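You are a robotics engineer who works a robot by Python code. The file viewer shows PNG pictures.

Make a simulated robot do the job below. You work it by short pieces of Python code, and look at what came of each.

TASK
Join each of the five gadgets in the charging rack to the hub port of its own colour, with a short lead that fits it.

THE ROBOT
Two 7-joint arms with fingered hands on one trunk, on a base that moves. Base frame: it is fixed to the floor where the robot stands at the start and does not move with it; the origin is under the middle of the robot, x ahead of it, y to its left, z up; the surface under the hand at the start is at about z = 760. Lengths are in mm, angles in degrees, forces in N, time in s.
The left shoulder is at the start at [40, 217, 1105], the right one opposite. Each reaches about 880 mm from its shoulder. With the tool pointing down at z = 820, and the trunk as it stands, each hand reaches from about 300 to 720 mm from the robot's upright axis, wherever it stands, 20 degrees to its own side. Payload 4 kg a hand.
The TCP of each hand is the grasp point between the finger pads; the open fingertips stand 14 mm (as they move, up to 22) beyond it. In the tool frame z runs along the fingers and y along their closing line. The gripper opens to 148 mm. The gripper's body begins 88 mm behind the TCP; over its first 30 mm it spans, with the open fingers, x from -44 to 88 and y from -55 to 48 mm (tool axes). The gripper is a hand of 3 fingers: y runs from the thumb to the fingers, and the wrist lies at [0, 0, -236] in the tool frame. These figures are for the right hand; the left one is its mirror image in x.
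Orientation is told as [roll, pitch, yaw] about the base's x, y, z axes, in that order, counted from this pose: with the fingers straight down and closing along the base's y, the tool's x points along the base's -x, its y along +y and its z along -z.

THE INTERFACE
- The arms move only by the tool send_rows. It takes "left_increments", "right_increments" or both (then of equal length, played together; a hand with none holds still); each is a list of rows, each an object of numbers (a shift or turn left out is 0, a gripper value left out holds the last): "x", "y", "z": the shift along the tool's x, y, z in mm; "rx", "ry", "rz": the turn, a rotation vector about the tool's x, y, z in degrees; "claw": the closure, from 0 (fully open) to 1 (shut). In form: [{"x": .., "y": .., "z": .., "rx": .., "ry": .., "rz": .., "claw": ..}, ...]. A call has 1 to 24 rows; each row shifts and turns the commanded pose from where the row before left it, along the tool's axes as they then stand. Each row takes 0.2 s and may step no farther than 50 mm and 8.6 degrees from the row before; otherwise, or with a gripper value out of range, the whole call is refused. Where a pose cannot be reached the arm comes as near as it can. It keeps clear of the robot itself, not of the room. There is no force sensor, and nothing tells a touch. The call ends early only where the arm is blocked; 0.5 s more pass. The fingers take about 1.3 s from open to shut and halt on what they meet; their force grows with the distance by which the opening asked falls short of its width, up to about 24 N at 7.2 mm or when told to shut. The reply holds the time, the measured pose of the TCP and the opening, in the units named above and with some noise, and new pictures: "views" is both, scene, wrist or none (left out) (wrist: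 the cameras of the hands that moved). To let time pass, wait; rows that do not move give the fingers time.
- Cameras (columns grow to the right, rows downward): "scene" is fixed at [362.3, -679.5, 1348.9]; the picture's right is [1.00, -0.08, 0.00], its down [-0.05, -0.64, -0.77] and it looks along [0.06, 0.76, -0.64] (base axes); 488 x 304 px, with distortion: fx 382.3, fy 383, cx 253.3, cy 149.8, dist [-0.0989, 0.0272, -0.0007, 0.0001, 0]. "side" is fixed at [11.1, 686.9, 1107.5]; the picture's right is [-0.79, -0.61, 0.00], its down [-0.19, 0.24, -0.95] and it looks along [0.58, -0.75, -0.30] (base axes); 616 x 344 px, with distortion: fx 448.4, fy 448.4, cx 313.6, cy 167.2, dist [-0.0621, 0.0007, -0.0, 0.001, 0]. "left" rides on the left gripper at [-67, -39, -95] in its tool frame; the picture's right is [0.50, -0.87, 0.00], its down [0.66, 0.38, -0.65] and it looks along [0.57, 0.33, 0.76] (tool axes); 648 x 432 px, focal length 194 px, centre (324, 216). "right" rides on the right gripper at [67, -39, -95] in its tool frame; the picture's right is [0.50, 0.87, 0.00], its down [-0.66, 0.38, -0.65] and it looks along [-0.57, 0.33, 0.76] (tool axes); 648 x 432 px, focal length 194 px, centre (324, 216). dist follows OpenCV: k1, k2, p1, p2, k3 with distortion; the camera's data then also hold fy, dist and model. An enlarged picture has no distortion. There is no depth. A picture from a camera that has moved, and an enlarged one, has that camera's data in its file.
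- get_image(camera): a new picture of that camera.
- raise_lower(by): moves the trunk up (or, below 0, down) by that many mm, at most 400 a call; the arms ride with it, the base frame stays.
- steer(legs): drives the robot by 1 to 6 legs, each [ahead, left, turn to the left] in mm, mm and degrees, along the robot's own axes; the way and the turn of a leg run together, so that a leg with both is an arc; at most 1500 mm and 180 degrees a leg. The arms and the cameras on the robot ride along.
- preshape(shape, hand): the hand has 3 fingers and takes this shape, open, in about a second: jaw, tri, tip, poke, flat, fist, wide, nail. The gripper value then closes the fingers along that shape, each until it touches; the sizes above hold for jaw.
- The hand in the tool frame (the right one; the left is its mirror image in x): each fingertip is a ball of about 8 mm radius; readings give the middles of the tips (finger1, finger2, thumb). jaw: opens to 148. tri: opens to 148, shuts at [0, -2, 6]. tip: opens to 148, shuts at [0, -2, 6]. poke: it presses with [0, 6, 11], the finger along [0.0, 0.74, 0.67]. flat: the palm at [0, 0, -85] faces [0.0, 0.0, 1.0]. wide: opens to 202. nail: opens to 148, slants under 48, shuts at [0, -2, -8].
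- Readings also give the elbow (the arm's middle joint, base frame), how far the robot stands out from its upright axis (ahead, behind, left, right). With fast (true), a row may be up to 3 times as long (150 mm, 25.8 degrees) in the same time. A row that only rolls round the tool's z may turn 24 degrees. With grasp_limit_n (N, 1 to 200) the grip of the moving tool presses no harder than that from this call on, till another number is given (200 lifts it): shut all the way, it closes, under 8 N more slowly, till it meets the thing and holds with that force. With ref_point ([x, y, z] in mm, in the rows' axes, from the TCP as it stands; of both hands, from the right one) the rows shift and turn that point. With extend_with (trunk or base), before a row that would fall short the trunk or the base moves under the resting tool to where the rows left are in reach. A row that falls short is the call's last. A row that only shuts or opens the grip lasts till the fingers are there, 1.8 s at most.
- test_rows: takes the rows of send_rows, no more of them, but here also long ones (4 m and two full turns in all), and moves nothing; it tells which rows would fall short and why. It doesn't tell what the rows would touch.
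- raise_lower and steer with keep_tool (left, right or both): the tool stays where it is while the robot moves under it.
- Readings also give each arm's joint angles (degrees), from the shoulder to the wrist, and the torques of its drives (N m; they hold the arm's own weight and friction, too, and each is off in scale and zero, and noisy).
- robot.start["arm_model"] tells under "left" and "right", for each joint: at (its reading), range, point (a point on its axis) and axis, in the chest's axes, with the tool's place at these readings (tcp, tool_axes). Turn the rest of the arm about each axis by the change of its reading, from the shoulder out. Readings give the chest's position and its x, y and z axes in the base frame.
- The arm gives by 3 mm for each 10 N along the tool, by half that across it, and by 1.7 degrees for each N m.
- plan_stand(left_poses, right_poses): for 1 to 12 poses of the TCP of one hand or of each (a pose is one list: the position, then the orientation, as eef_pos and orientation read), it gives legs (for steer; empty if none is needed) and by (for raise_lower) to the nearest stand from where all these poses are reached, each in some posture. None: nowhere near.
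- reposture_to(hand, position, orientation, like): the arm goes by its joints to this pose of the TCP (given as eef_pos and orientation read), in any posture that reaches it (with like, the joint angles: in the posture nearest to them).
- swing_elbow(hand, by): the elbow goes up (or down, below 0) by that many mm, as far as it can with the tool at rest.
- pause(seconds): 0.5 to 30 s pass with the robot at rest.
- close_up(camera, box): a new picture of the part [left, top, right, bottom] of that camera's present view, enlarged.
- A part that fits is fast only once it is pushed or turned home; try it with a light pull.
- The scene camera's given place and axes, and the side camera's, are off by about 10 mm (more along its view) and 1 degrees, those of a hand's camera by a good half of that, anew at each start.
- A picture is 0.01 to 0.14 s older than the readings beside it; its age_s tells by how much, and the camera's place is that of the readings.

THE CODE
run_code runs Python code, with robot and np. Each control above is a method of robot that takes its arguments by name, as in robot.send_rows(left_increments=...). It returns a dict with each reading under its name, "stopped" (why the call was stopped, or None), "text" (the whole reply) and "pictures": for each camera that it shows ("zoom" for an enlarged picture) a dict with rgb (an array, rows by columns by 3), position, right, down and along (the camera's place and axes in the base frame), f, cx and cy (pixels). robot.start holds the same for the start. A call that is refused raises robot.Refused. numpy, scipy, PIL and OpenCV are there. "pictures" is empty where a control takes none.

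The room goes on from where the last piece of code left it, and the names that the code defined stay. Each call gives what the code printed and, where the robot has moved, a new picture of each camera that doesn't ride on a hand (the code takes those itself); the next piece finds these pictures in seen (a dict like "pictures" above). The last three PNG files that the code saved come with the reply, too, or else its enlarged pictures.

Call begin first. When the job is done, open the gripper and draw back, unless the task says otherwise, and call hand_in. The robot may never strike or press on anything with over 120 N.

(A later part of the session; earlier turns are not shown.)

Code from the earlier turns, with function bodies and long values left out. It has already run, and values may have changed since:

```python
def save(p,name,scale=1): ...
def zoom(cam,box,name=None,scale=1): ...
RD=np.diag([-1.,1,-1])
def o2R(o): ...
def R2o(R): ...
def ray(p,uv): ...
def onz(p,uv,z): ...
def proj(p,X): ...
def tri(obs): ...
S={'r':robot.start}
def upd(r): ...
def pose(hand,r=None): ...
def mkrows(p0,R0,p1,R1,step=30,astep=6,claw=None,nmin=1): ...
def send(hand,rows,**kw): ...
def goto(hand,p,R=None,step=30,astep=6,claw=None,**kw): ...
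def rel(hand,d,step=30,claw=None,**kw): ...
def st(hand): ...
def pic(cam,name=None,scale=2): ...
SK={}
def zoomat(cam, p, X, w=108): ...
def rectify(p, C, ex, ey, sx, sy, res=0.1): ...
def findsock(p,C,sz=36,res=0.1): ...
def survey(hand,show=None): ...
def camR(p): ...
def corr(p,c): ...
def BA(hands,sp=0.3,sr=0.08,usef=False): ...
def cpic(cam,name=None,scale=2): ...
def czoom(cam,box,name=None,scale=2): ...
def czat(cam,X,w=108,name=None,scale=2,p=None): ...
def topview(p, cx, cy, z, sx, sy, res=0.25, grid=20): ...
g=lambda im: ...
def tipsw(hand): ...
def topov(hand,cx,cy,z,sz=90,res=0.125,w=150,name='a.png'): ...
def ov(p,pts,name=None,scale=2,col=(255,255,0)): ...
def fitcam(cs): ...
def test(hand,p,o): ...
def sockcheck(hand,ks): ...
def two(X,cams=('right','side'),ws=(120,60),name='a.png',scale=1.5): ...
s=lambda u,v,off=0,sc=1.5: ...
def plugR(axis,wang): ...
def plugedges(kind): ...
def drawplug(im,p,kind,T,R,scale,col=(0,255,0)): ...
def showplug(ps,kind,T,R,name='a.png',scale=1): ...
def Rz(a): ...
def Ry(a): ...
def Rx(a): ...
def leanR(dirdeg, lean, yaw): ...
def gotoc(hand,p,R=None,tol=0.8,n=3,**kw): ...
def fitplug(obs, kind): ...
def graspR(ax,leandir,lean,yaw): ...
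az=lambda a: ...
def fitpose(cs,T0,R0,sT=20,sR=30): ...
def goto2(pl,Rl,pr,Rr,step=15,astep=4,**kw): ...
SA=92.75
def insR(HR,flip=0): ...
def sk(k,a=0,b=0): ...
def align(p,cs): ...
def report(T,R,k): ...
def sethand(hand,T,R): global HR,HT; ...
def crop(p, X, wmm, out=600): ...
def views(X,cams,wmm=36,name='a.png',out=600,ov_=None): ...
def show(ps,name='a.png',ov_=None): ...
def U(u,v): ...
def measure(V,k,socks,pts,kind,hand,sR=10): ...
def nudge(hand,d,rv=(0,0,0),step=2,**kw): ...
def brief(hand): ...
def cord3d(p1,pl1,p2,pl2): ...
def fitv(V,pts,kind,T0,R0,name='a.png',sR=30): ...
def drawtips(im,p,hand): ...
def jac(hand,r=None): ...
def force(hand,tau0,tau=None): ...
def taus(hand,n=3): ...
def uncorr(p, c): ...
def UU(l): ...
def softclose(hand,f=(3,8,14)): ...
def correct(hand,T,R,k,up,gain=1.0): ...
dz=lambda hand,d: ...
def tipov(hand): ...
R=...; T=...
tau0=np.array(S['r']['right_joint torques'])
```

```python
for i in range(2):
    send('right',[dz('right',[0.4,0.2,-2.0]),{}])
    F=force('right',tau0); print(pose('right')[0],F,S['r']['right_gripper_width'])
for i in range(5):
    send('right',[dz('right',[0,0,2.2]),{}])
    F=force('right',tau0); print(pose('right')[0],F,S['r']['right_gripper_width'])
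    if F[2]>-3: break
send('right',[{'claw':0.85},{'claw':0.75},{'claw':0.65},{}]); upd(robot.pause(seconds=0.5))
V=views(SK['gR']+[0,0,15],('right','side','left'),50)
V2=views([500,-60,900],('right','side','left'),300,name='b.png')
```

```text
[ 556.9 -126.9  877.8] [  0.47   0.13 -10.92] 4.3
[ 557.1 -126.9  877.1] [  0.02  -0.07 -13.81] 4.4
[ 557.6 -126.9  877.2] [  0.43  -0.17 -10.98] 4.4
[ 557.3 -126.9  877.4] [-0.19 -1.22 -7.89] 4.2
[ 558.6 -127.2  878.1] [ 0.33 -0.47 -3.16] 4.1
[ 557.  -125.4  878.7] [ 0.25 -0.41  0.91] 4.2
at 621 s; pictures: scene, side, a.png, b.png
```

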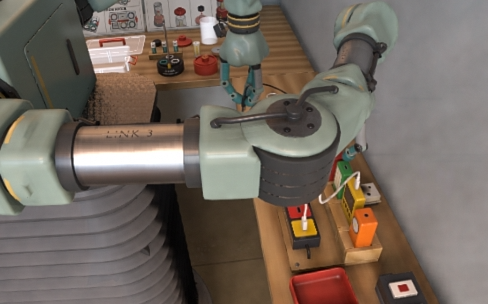

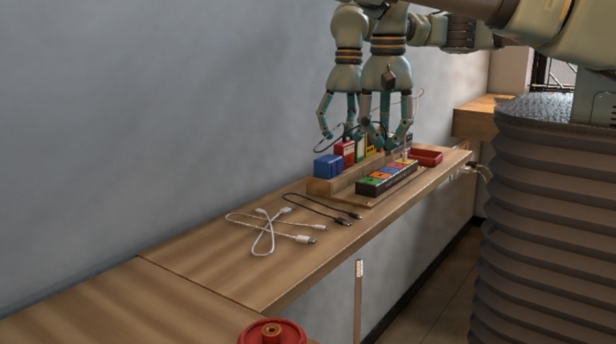

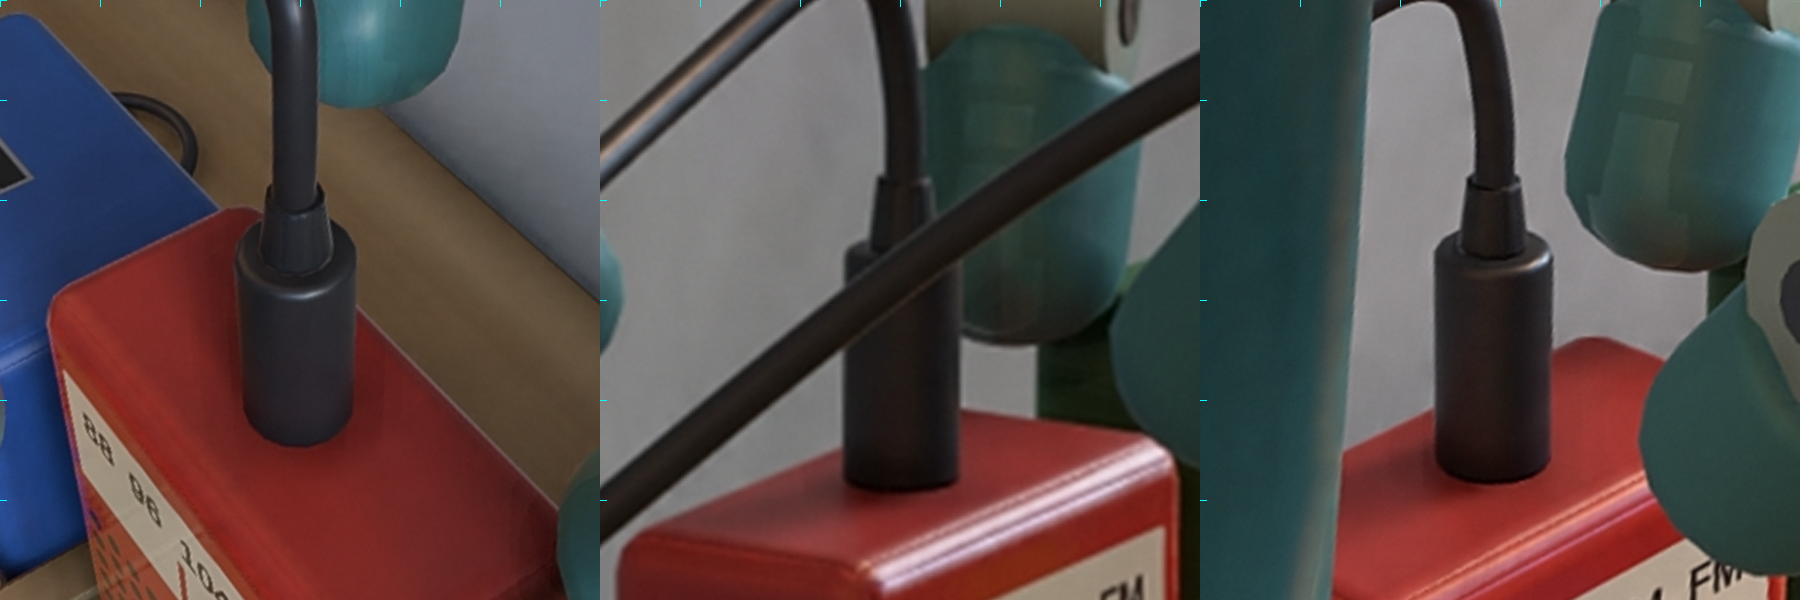

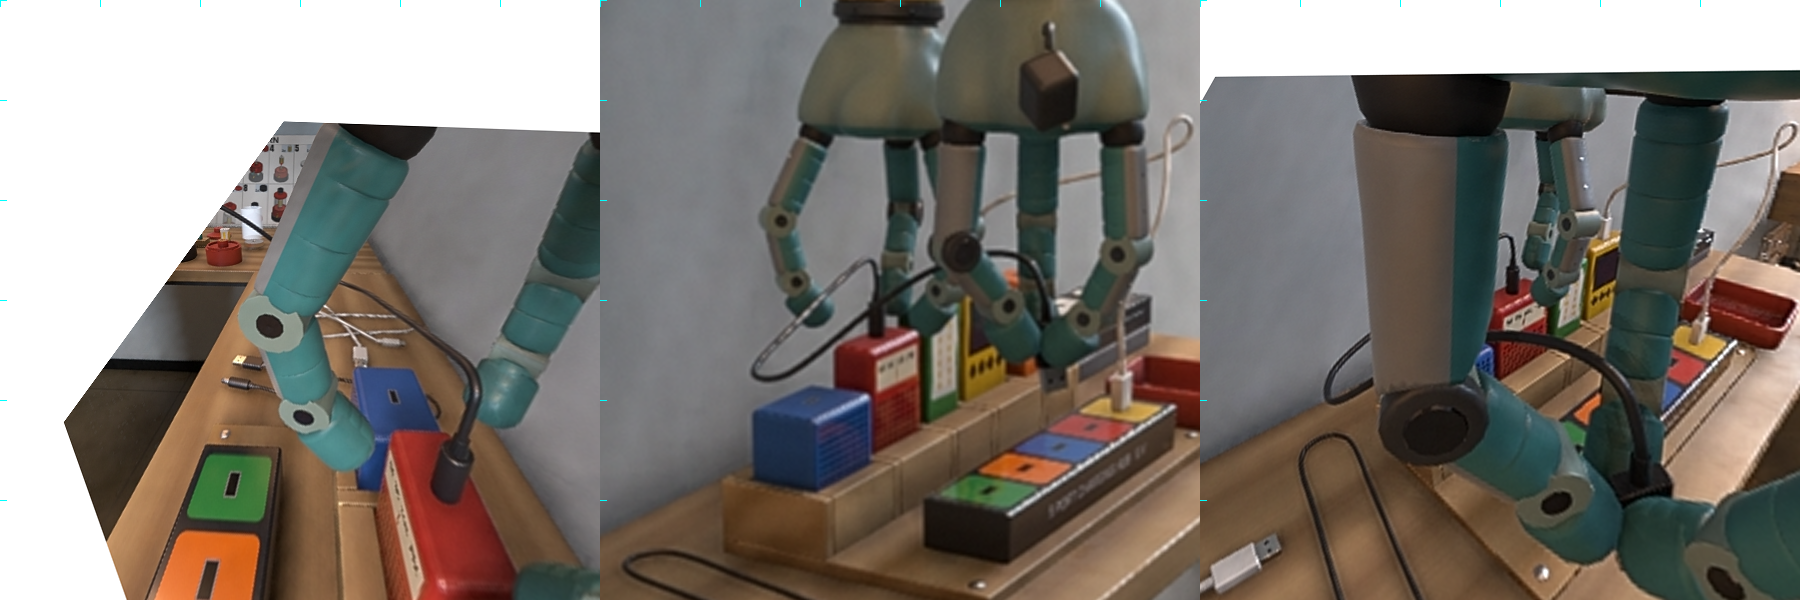

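```python
rel('right',[0,0,60],step=10)
a=crop(cpic('side'),[500,-80,900],300)
rel('right',[0,0,90],step=20)
goto('right',[470,-400,1060],Rz(20)@RD,step=25)
b=crop(czat('side',[500,-80,880],260),[500,-80,880],300); c=crop(czat('scene',[500,-80,880],260),[500,-80,880],300); show([a,b,c])
```

```text
at 628 s; pictures: scene, side, a.png
```

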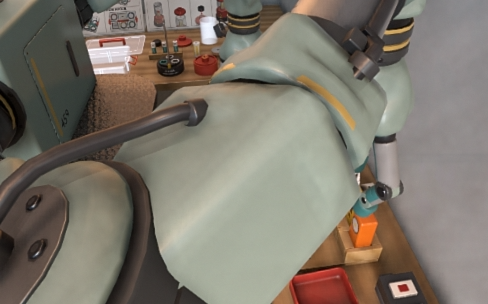

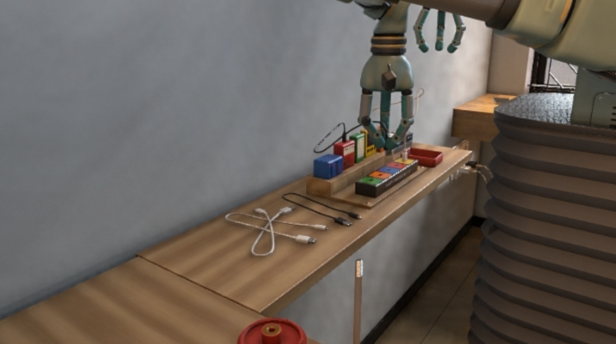

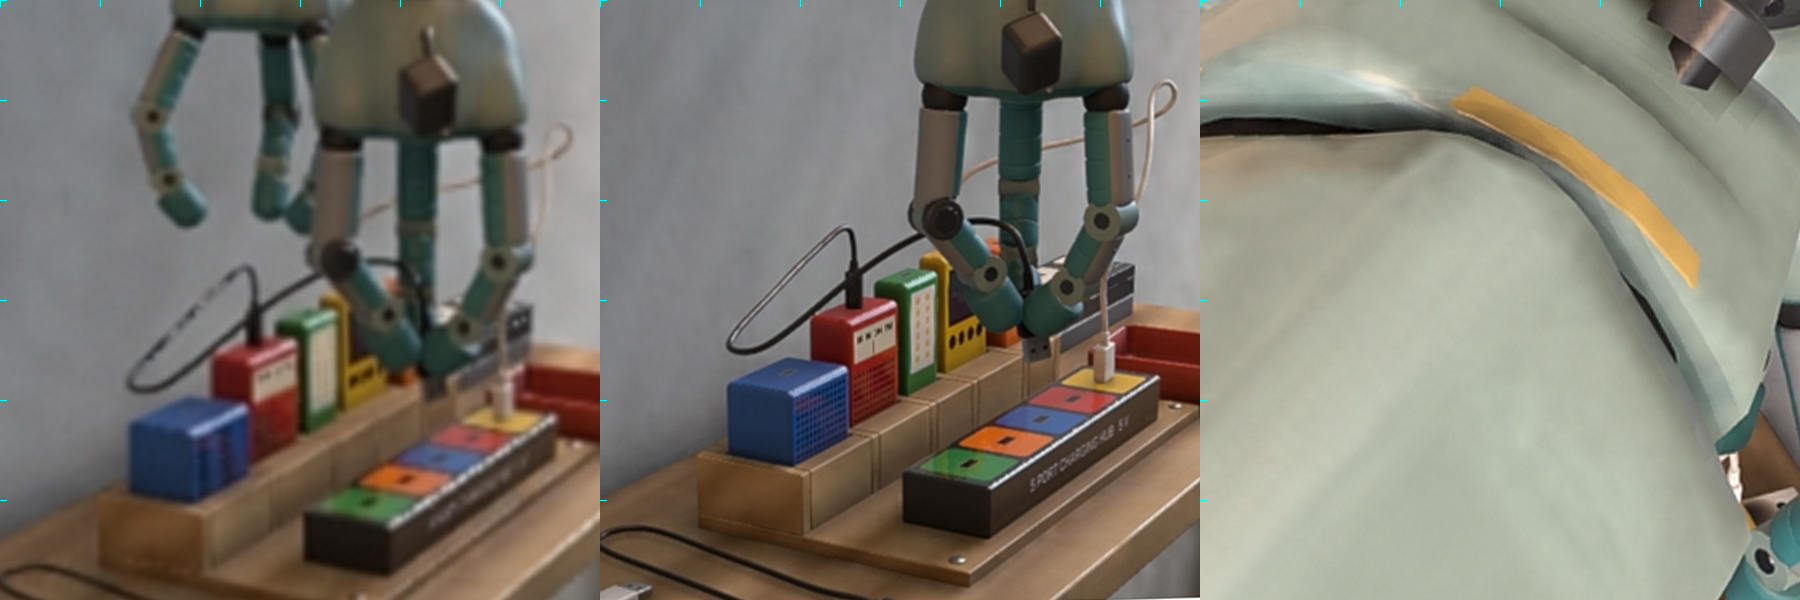

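```python
send('right',[{'claw':0.3}])
goto('right',[500,-300,1040],Rz(30)@RD,step=25)
pr=cpic('right'); 
V=views([505,-270,900],('right','side'),220,out=800)
```

```text
at 631 s; pictures: scene, side, a.png
```

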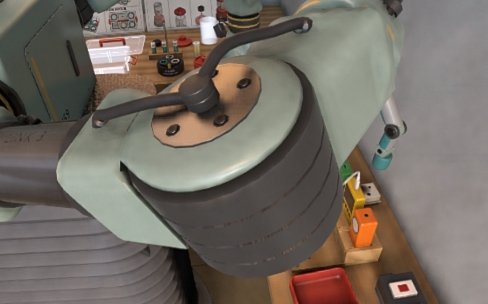

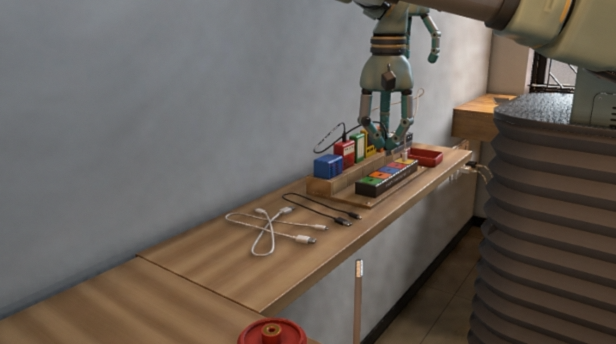

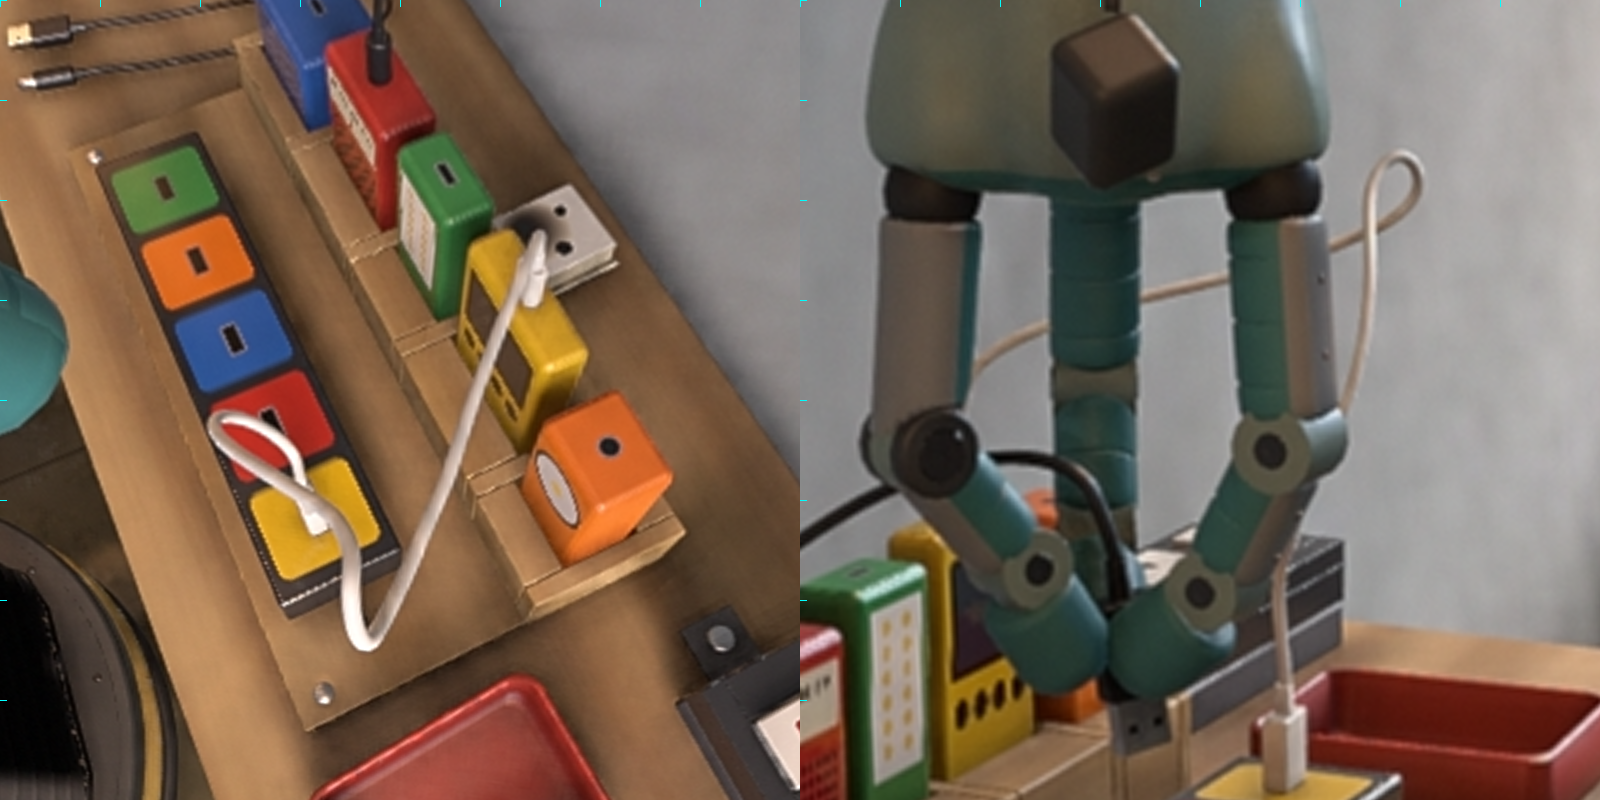

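```python
goto('right',[370,-360,1040],Rz(10)@RD,step=25,claw=0.65)
print(test('right',np.array([360,-350,820.]),Rz(10)@RD)['text'])
goto('right',[360,-350,820],Rz(10)@RD,step=20)
goto('left',[450,-120,900],Rz(170)@RD,step=12)
goto('left',[471.5,-212,860],Rz(182.75)@RD,step=10)
print(S['r']['left_joint angles'],S['r']['left_gripper_width'])
V=views(SK['hR']+[0,0,35],('left','side','right'),90)
V2=views([500,-150,860],('left','side','right'),260,name='b.png')
```

```text
every row is in reach
right fingertips at the last pose, as now bent (base frame): [[327.0, -338.0, 813.0], [385.0, -328.0, 813.0], [365.0, -383.0, 813.0]]
[95.6, 3.7, -99.5, 88.0, -114.1, 97.4, 146.5] 5.8
at 643 s; pictures: scene, side, a.png, b.png
```

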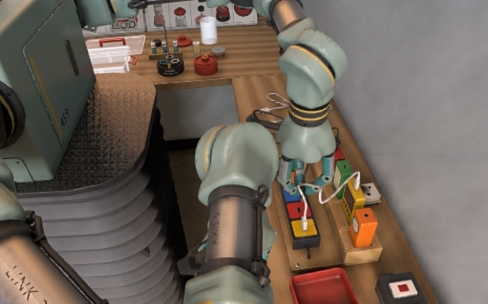

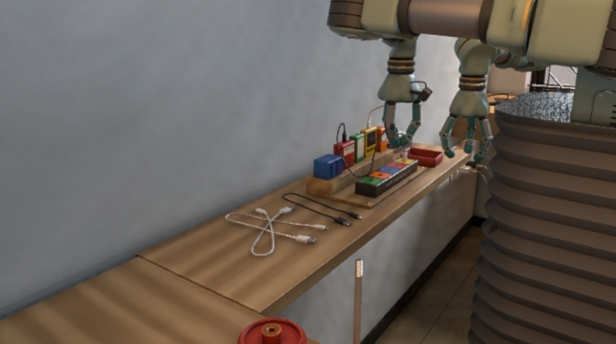

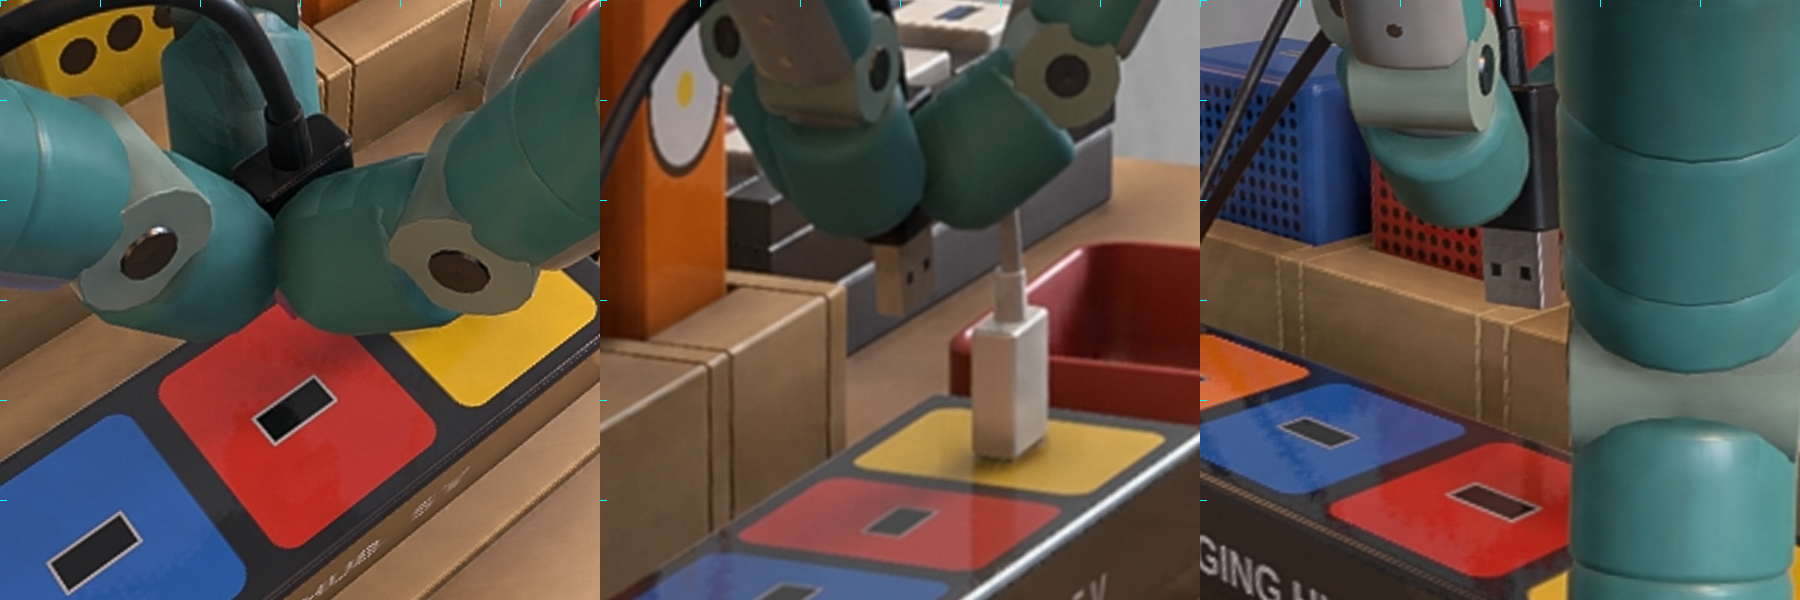

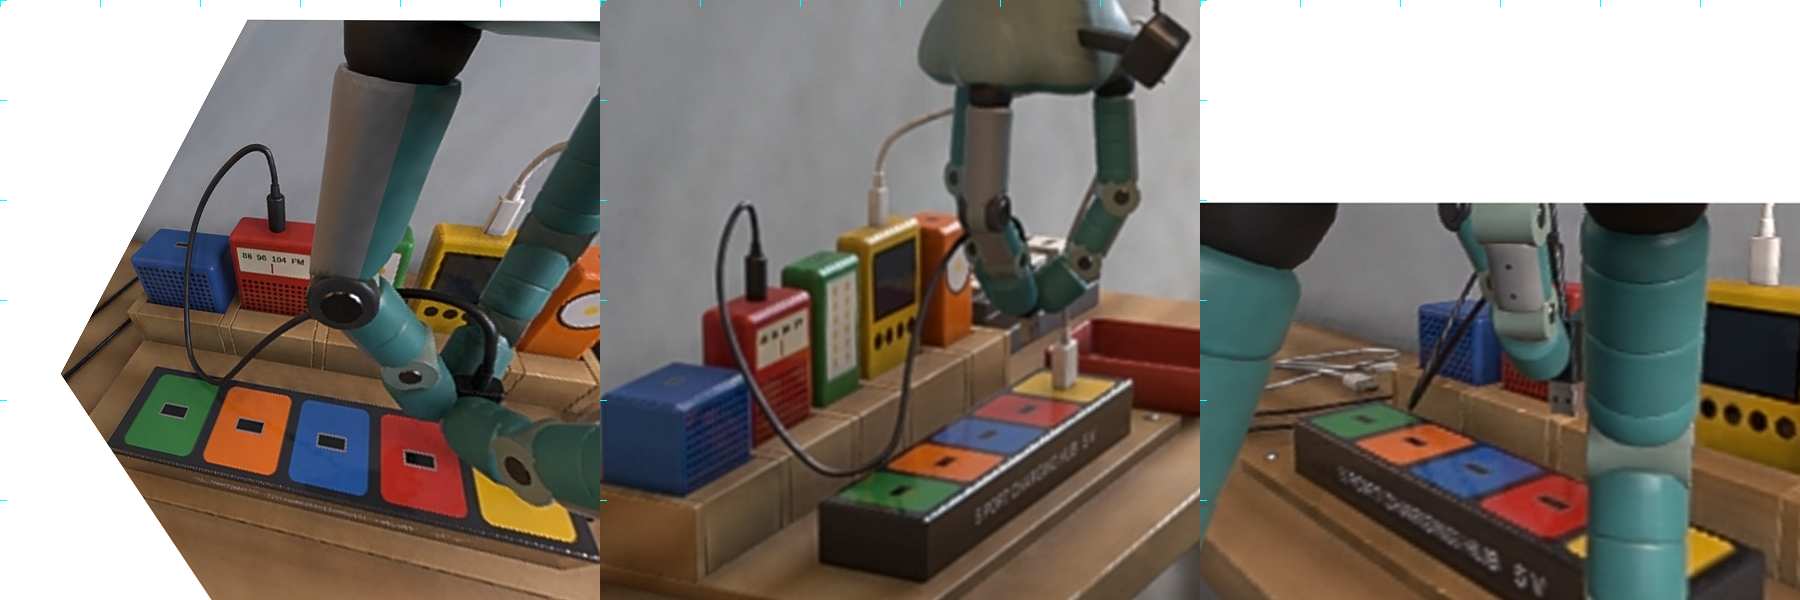

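```python
tp,tR=pose('left'); HT=np.array([0,5,31.]); HR=tR.T@plugR([0,0,-1],SA)
T,R=measure(V,'hR',[(294,410),(901,521),(1493,503)],[(880,315,(6,2.25,0)),(904,317,(6,-2.25,0)),(934,297,(-6,-2.25,0)),(1486,300,(6,-2.25,0)),(1541,309,(-6,-2.25,0)),(1561,303,(-6,2.25,0)),(1535,92,(-7.5,-3.75,-32.5)),(1540,235,(-6,-2.25,-12)),(283,113,(0,0,-40)),(353,140,(-7.5,-3.75,-32.5)),(322,115,(-7.5,3.75,-32.5)),(230,168,(7.5,3.75,-32.5))],'A','left')
sethand('left',T,R)
```

```text
align [ 1.09 -0.97] res px [-0. -0.]
align [-0.15  0.26] res px [ 0. -0.]
align [1.09 1.79] res px [0. 0.]
res mm [-0.64 -0.08 -0.12 -0.03  0.13 -0.92 -0.57  0.48  0.    0.66  0.09  0.71 -0.1  -0.03 -0.24 -0.35  0.38  0.13  0.53  0.08 -0.37 -0.94 -0.46  0.25]
tip off: along(y) -4.67 across(x) 1.36 up 32.97 | axis lean y -4.7 x -1.8 | twist 0.5
in hand [-0.36  9.72 28.87] axis [-0.03  0.09  1.  ] width az -90.7
at 643 s; pictures: a.png
```

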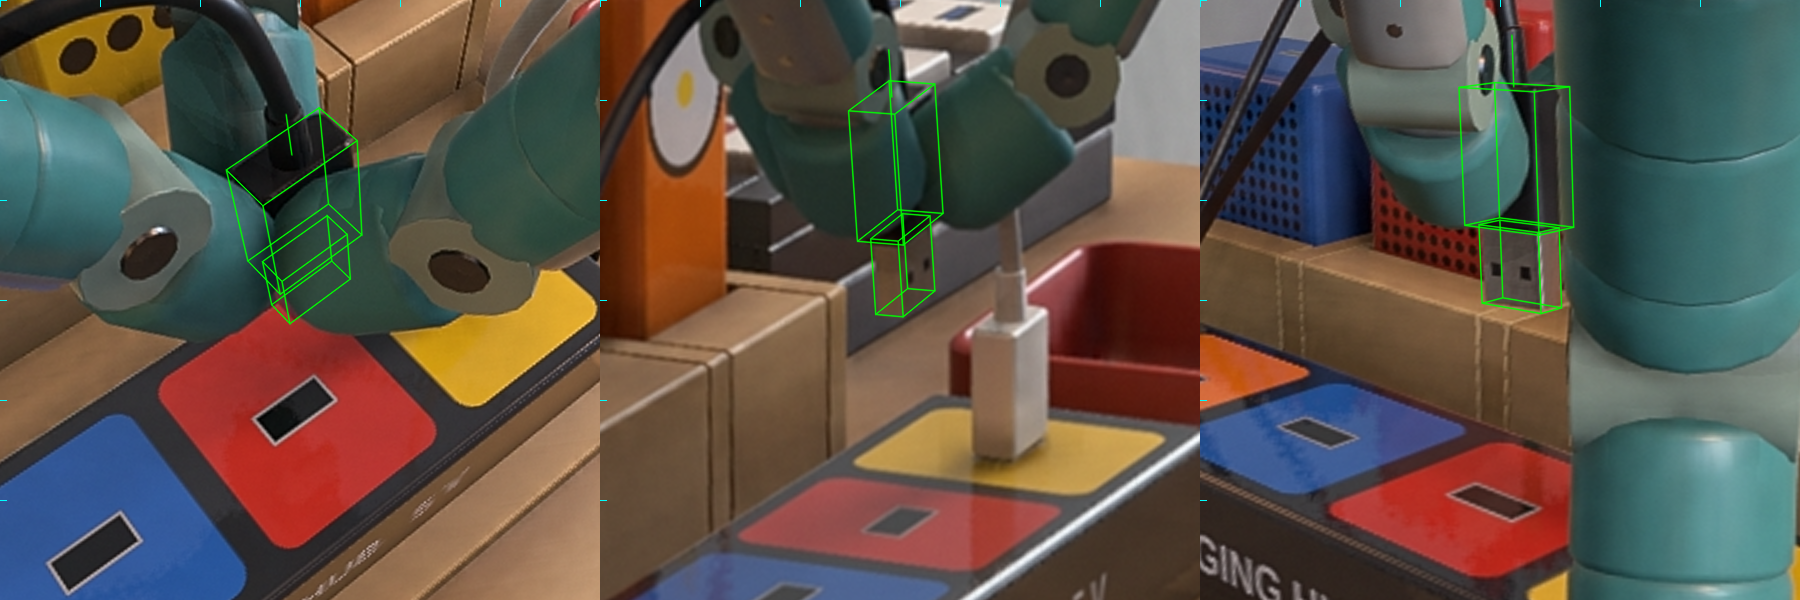

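```python
correct('left',T,R,'hR',4.5)
rel('right',[-4,8,0])
V=views(SK['hR']+[0,0,15],('left','side','right'),50)
```

```text
move [ -1.58   4.59 -28.47] turn [ 4.8  -1.6  -0.44]
at 647 s; pictures: scene, side, a.png
```

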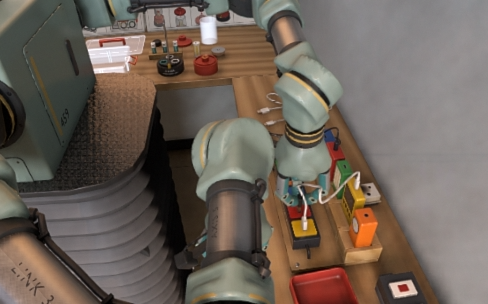

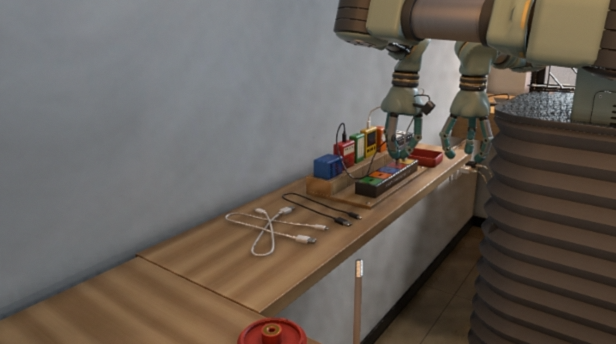

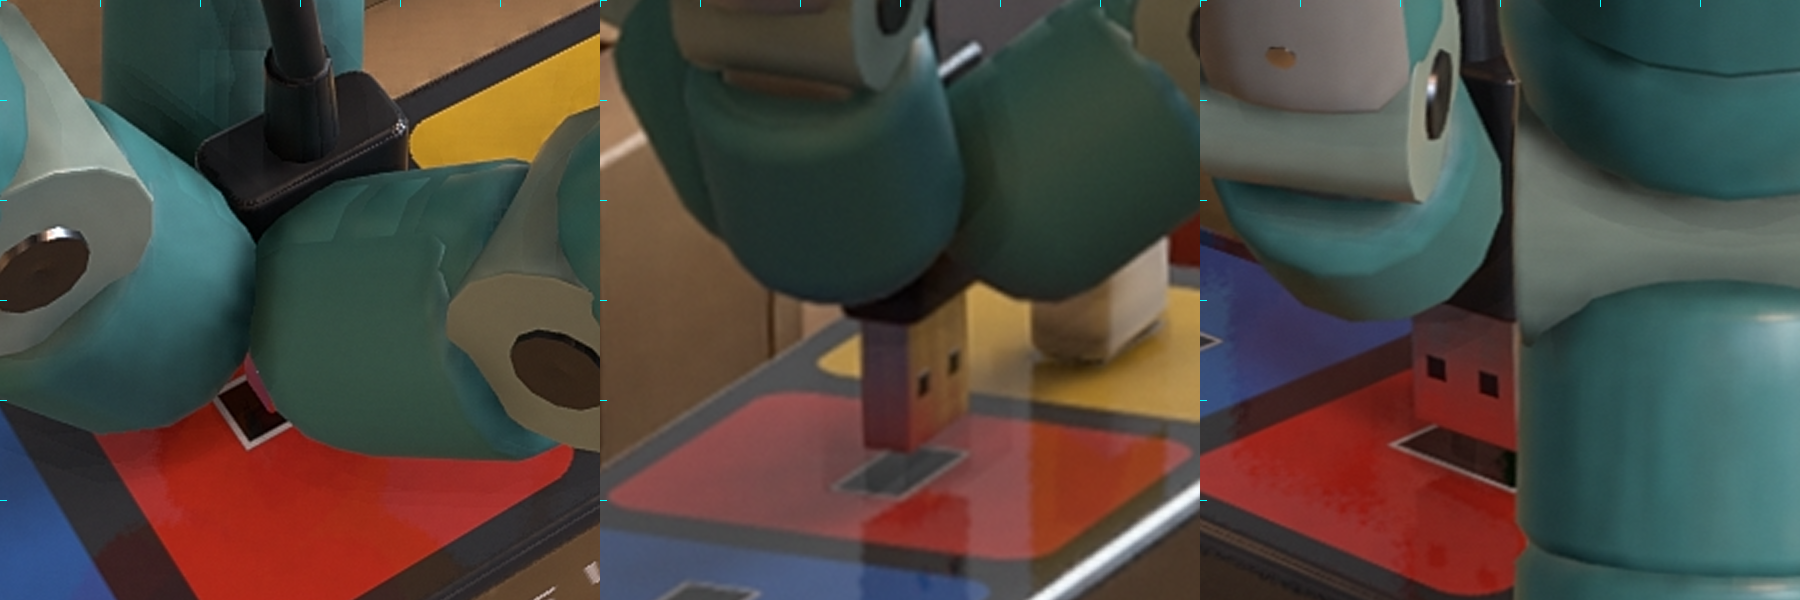

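```python
rel('right',[10,-22,0])
V=views(SK['hR']+[0,0,15],('left','side','right'),50)
```

```text
at 648 s; pictures: scene, side, a.png
```

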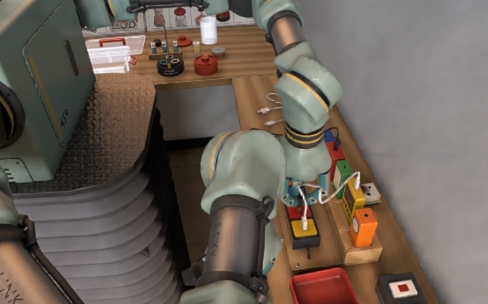

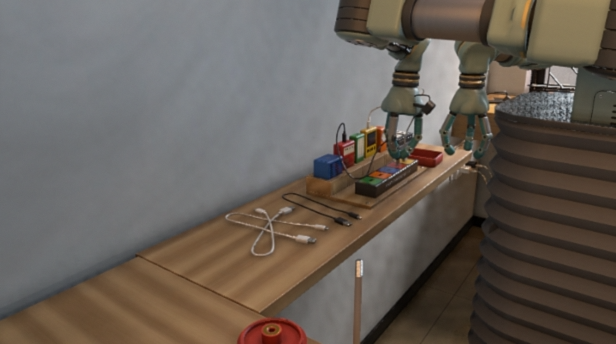

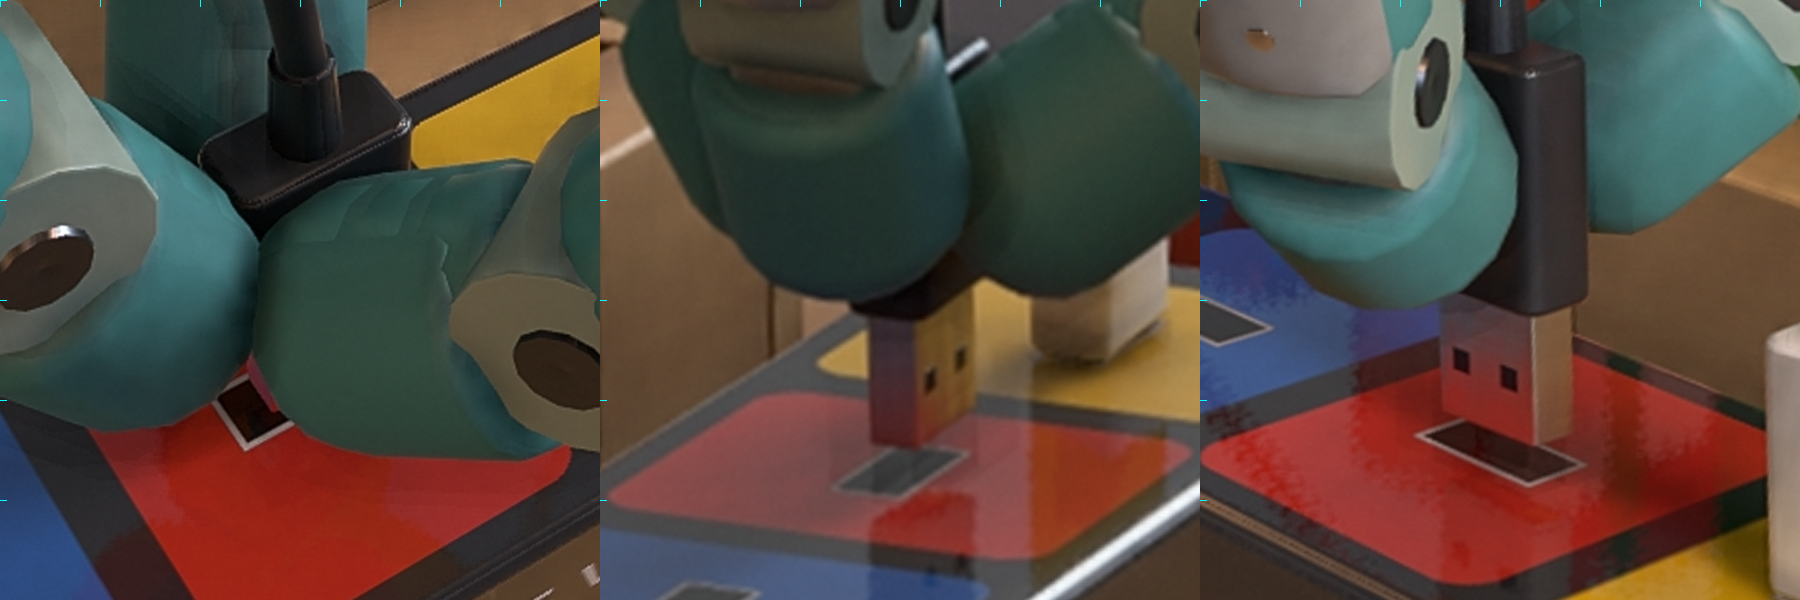

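```python
T,R=measure(V,'hR',[None,(902,472),(1498,451)],[(870,442,(6,2.25,0)),(916,446,(6,-2.25,0)),(975,408,(-6,-2.25,0)),(869,318,(6,2.25,-11.5)),(916,320,(6,-2.25,-11.5)),(1442,410,(6,-2.25,0)),(1535,445,(-6,-2.25,0)),(1573,432,(-6,2.25,0)),(1533,70,(-7.5,-3.75,-32.5)),(1535,317,(-6,-2.25,-11.5))],'A','left')
sethand('left',T,R)
```

```text
align [-0.17 -0.02] res px [ 0. -0.]
align [0.17 1.19] res px [0. 0.]
res mm [-0.07  0.16  0.22  0.3   0.01 -0.13 -0.26 -0.44 -0.04 -0.14 -0.28  0.    0.08  0.18  0.2   0.1  -0.1   0.12 -0.02 -0.14]
tip off: along(y) -2.08 across(x) -0.93 up 3.64 | axis lean y -1.8 x -0.7 | twist 0.8
in hand [-0.29 10.1  30.35] axis [-0.04  0.11  0.99] width az -91.1
at 648 s; pictures: a.png
```

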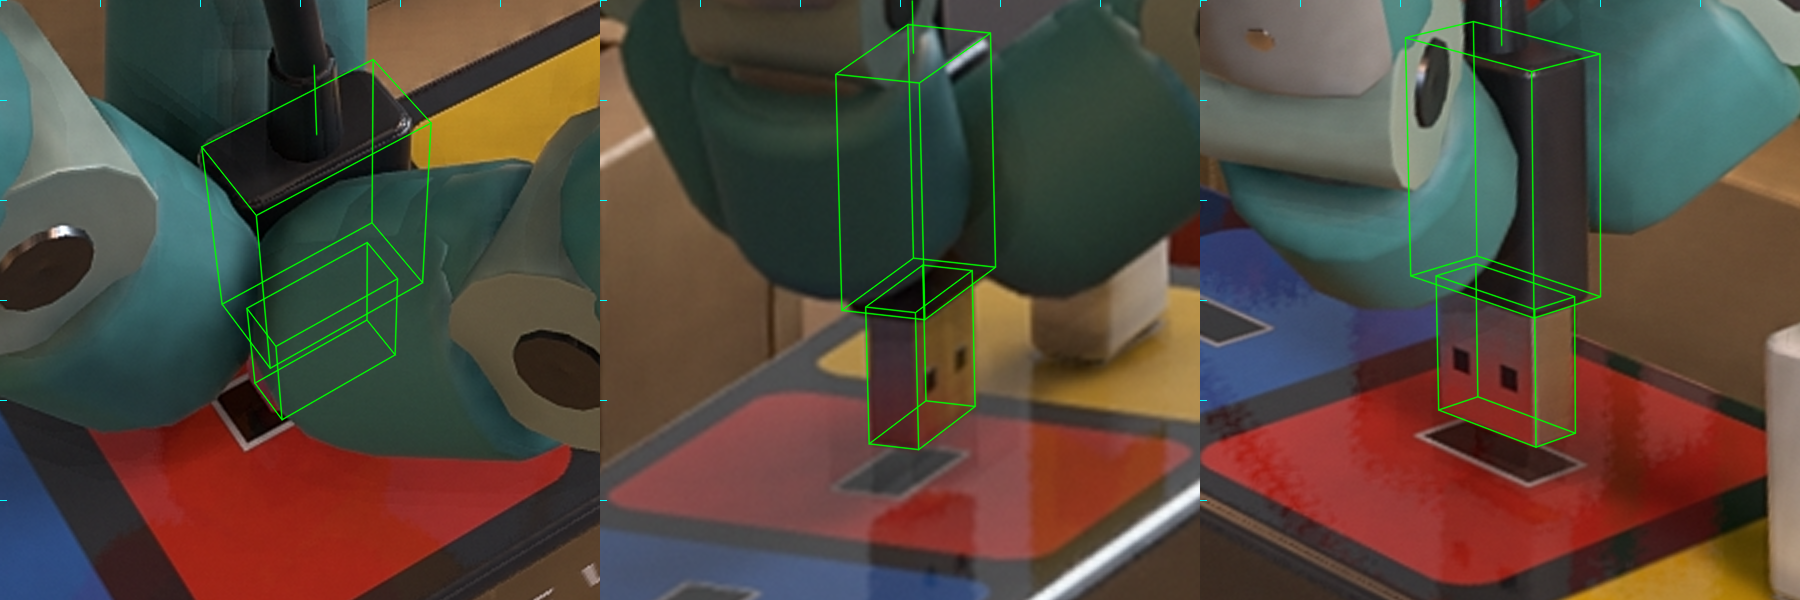

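```python
correct('left',T,R,'hR',1.2)
V=views(SK['hR']+[0,0,12],('left','side','right'),45)
```

```text
move [ 0.83  2.12 -2.44] turn [ 1.79 -0.58 -0.77]
at 649 s; pictures: scene, side, a.png
```

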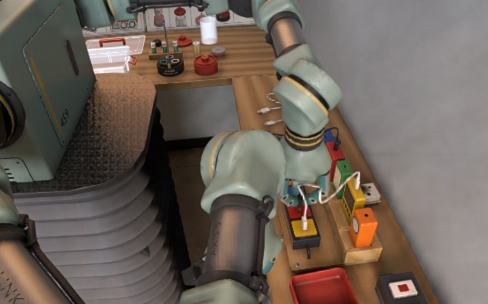

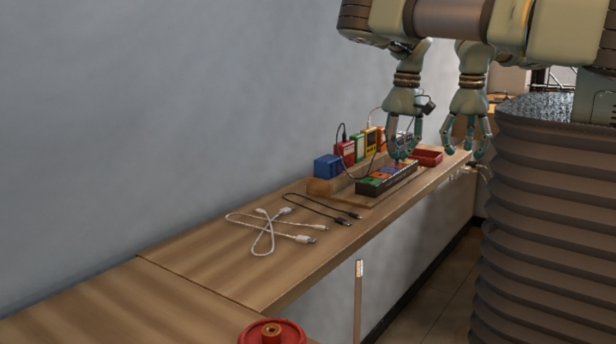

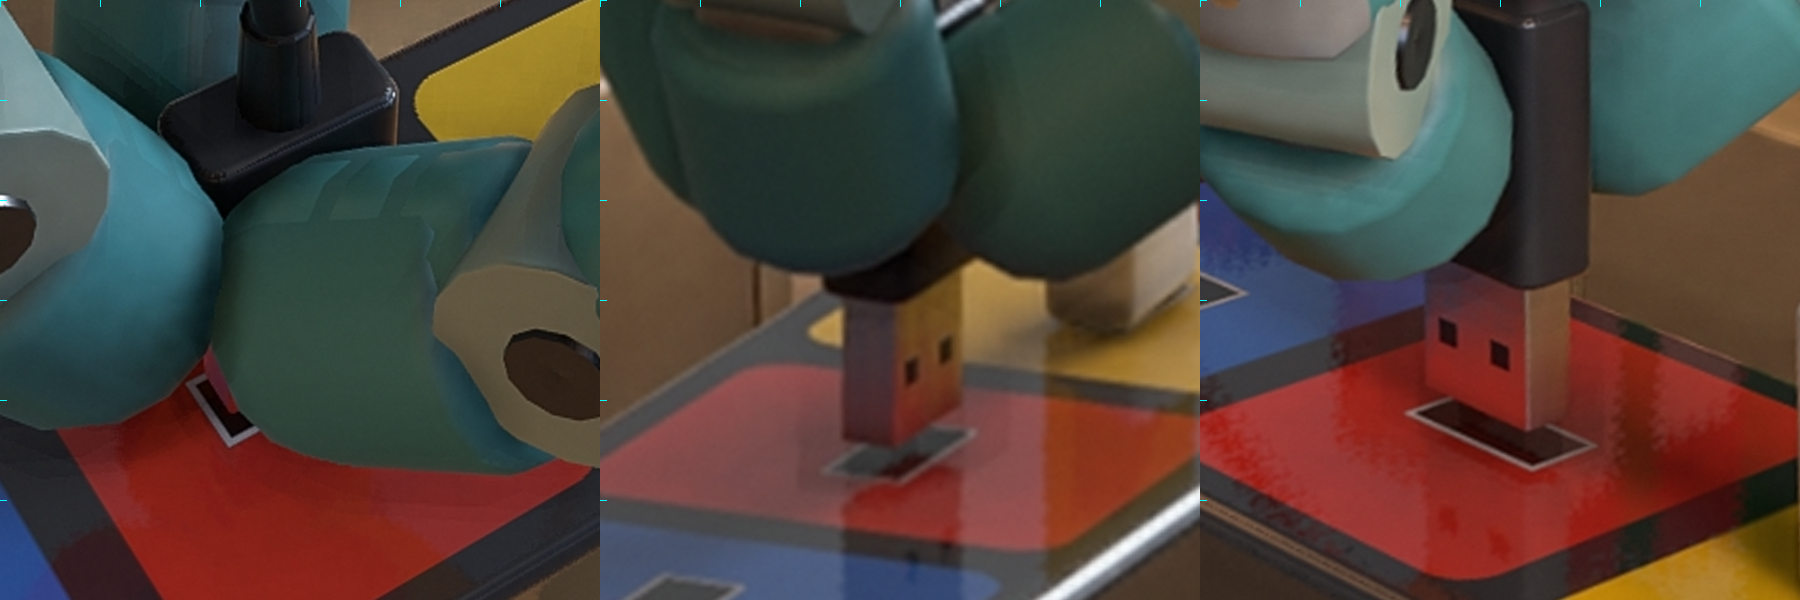

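```python
tau0=np.array(S['r']['left_joint torques'])
for i in range(4):
    send('left',[dz('left',[0,0,-2.0]),{}])
    F=force('left',tau0); print(pose('left')[0],F,S['r']['left_gripper_width'])
    if F[2]<-6: break
V=views(SK['hR']+[0,0,12],('left','side','right'),45)
```

```text
[ 470.  -210.7  826.8] [-0.35 -0.69 -0.07] 5.8
[ 469.6 -209.9  825.6] [-0.43  0.07 -1.07] 5.7
[ 470.  -209.1  824.1] [-0.31 -0.2  -1.67] 5.0
[ 470.2 -210.5  823.9] [-0.25 -0.46 -3.4 ] 5.1
at 653 s; pictures: scene, side, a.png
```

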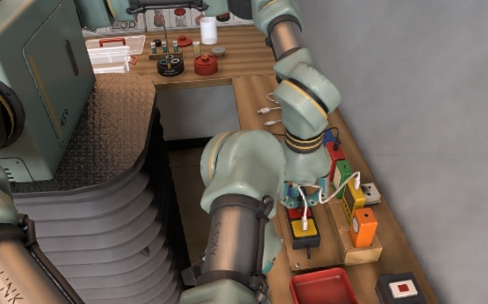

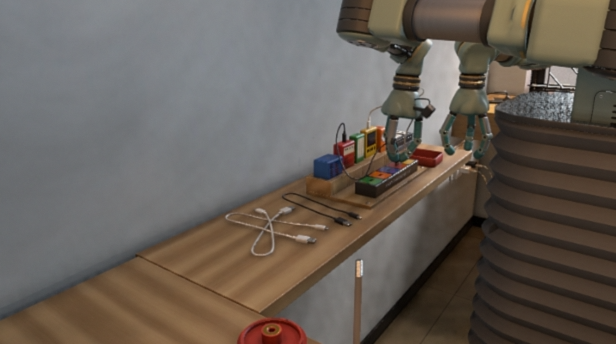

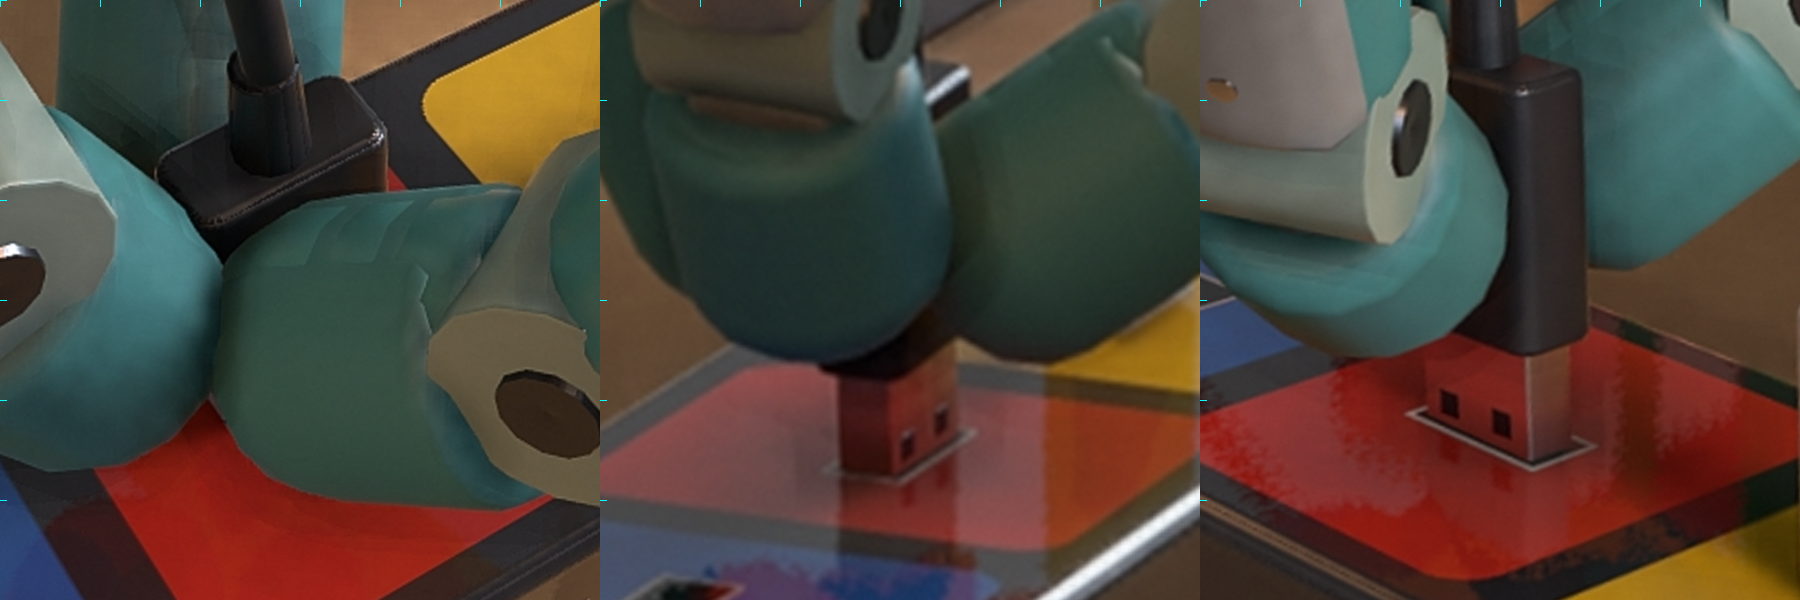

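```python
send('left',[dz('left',[-0.4,-0.5,-1.0]),{}])
send('left',[{'claw':1.0},{}],grasp_limit_n=18)
for i in range(4):
    send('left',[dz('left',[0,0,-2.0]),{}])
    F=force('left',tau0); print(pose('left')[0],F,S['r']['left_gripper_width'])
    if F[2]<-14: break
V=views(SK['hR']+[0,0,12],('left','side','right'),45)
```

```text
[ 469.5 -209.7  821.1] [ 0.12 -0.71 -4.88] 5.8
[ 469.7 -209.   818.7] [ 0.48 -1.31 -7.8 ] 5.3
[ 470.4 -209.4  818.5] [  0.78  -1.52 -11.08] 5.5
[ 469.9 -209.7  817.1] [  0.93  -1.95 -13.14] 5.5
at 657 s; pictures: scene, side, a.png
```

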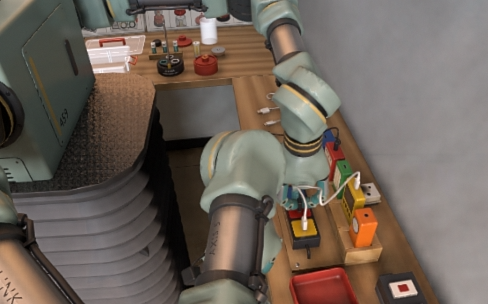

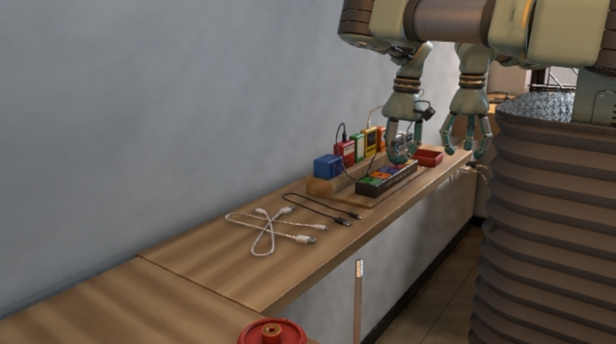

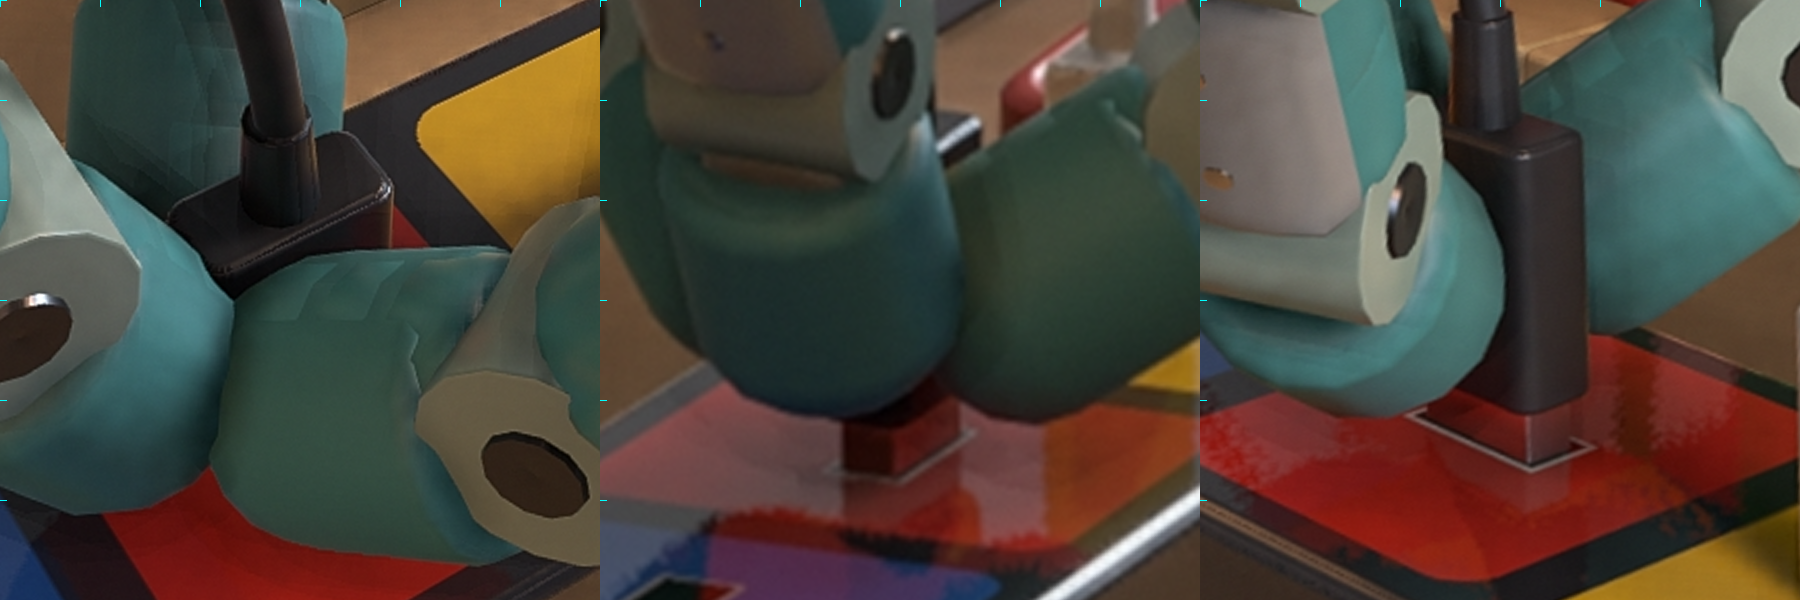

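```python
send('left',[{'claw':1.0},{}],grasp_limit_n=24)
for i in range(4):
    send('left',[dz('left',[0,0,-2.0]),{}])
    F=force('left',tau0); print(pose('left')[0],F,S['r']['left_gripper_width'])
    if F[2]<-20: break
V=views(SK['hR']+[0,0,12],('left','side','right'),45)
```

```text
[ 469.5 -209.3  814.3] [ 1.14 -1.34 -9.34] 5.9
[ 470.6 -209.2  813.9] [  1.25  -2.16 -12.4 ] 5.9
[ 470.5 -209.2  813.7] [  1.78  -1.64 -14.99] 5.9
[ 469.6 -210.8  811.6] [  0.29  -2.03 -19.64] 5.9
at 660 s; pictures: scene, side, a.png
```

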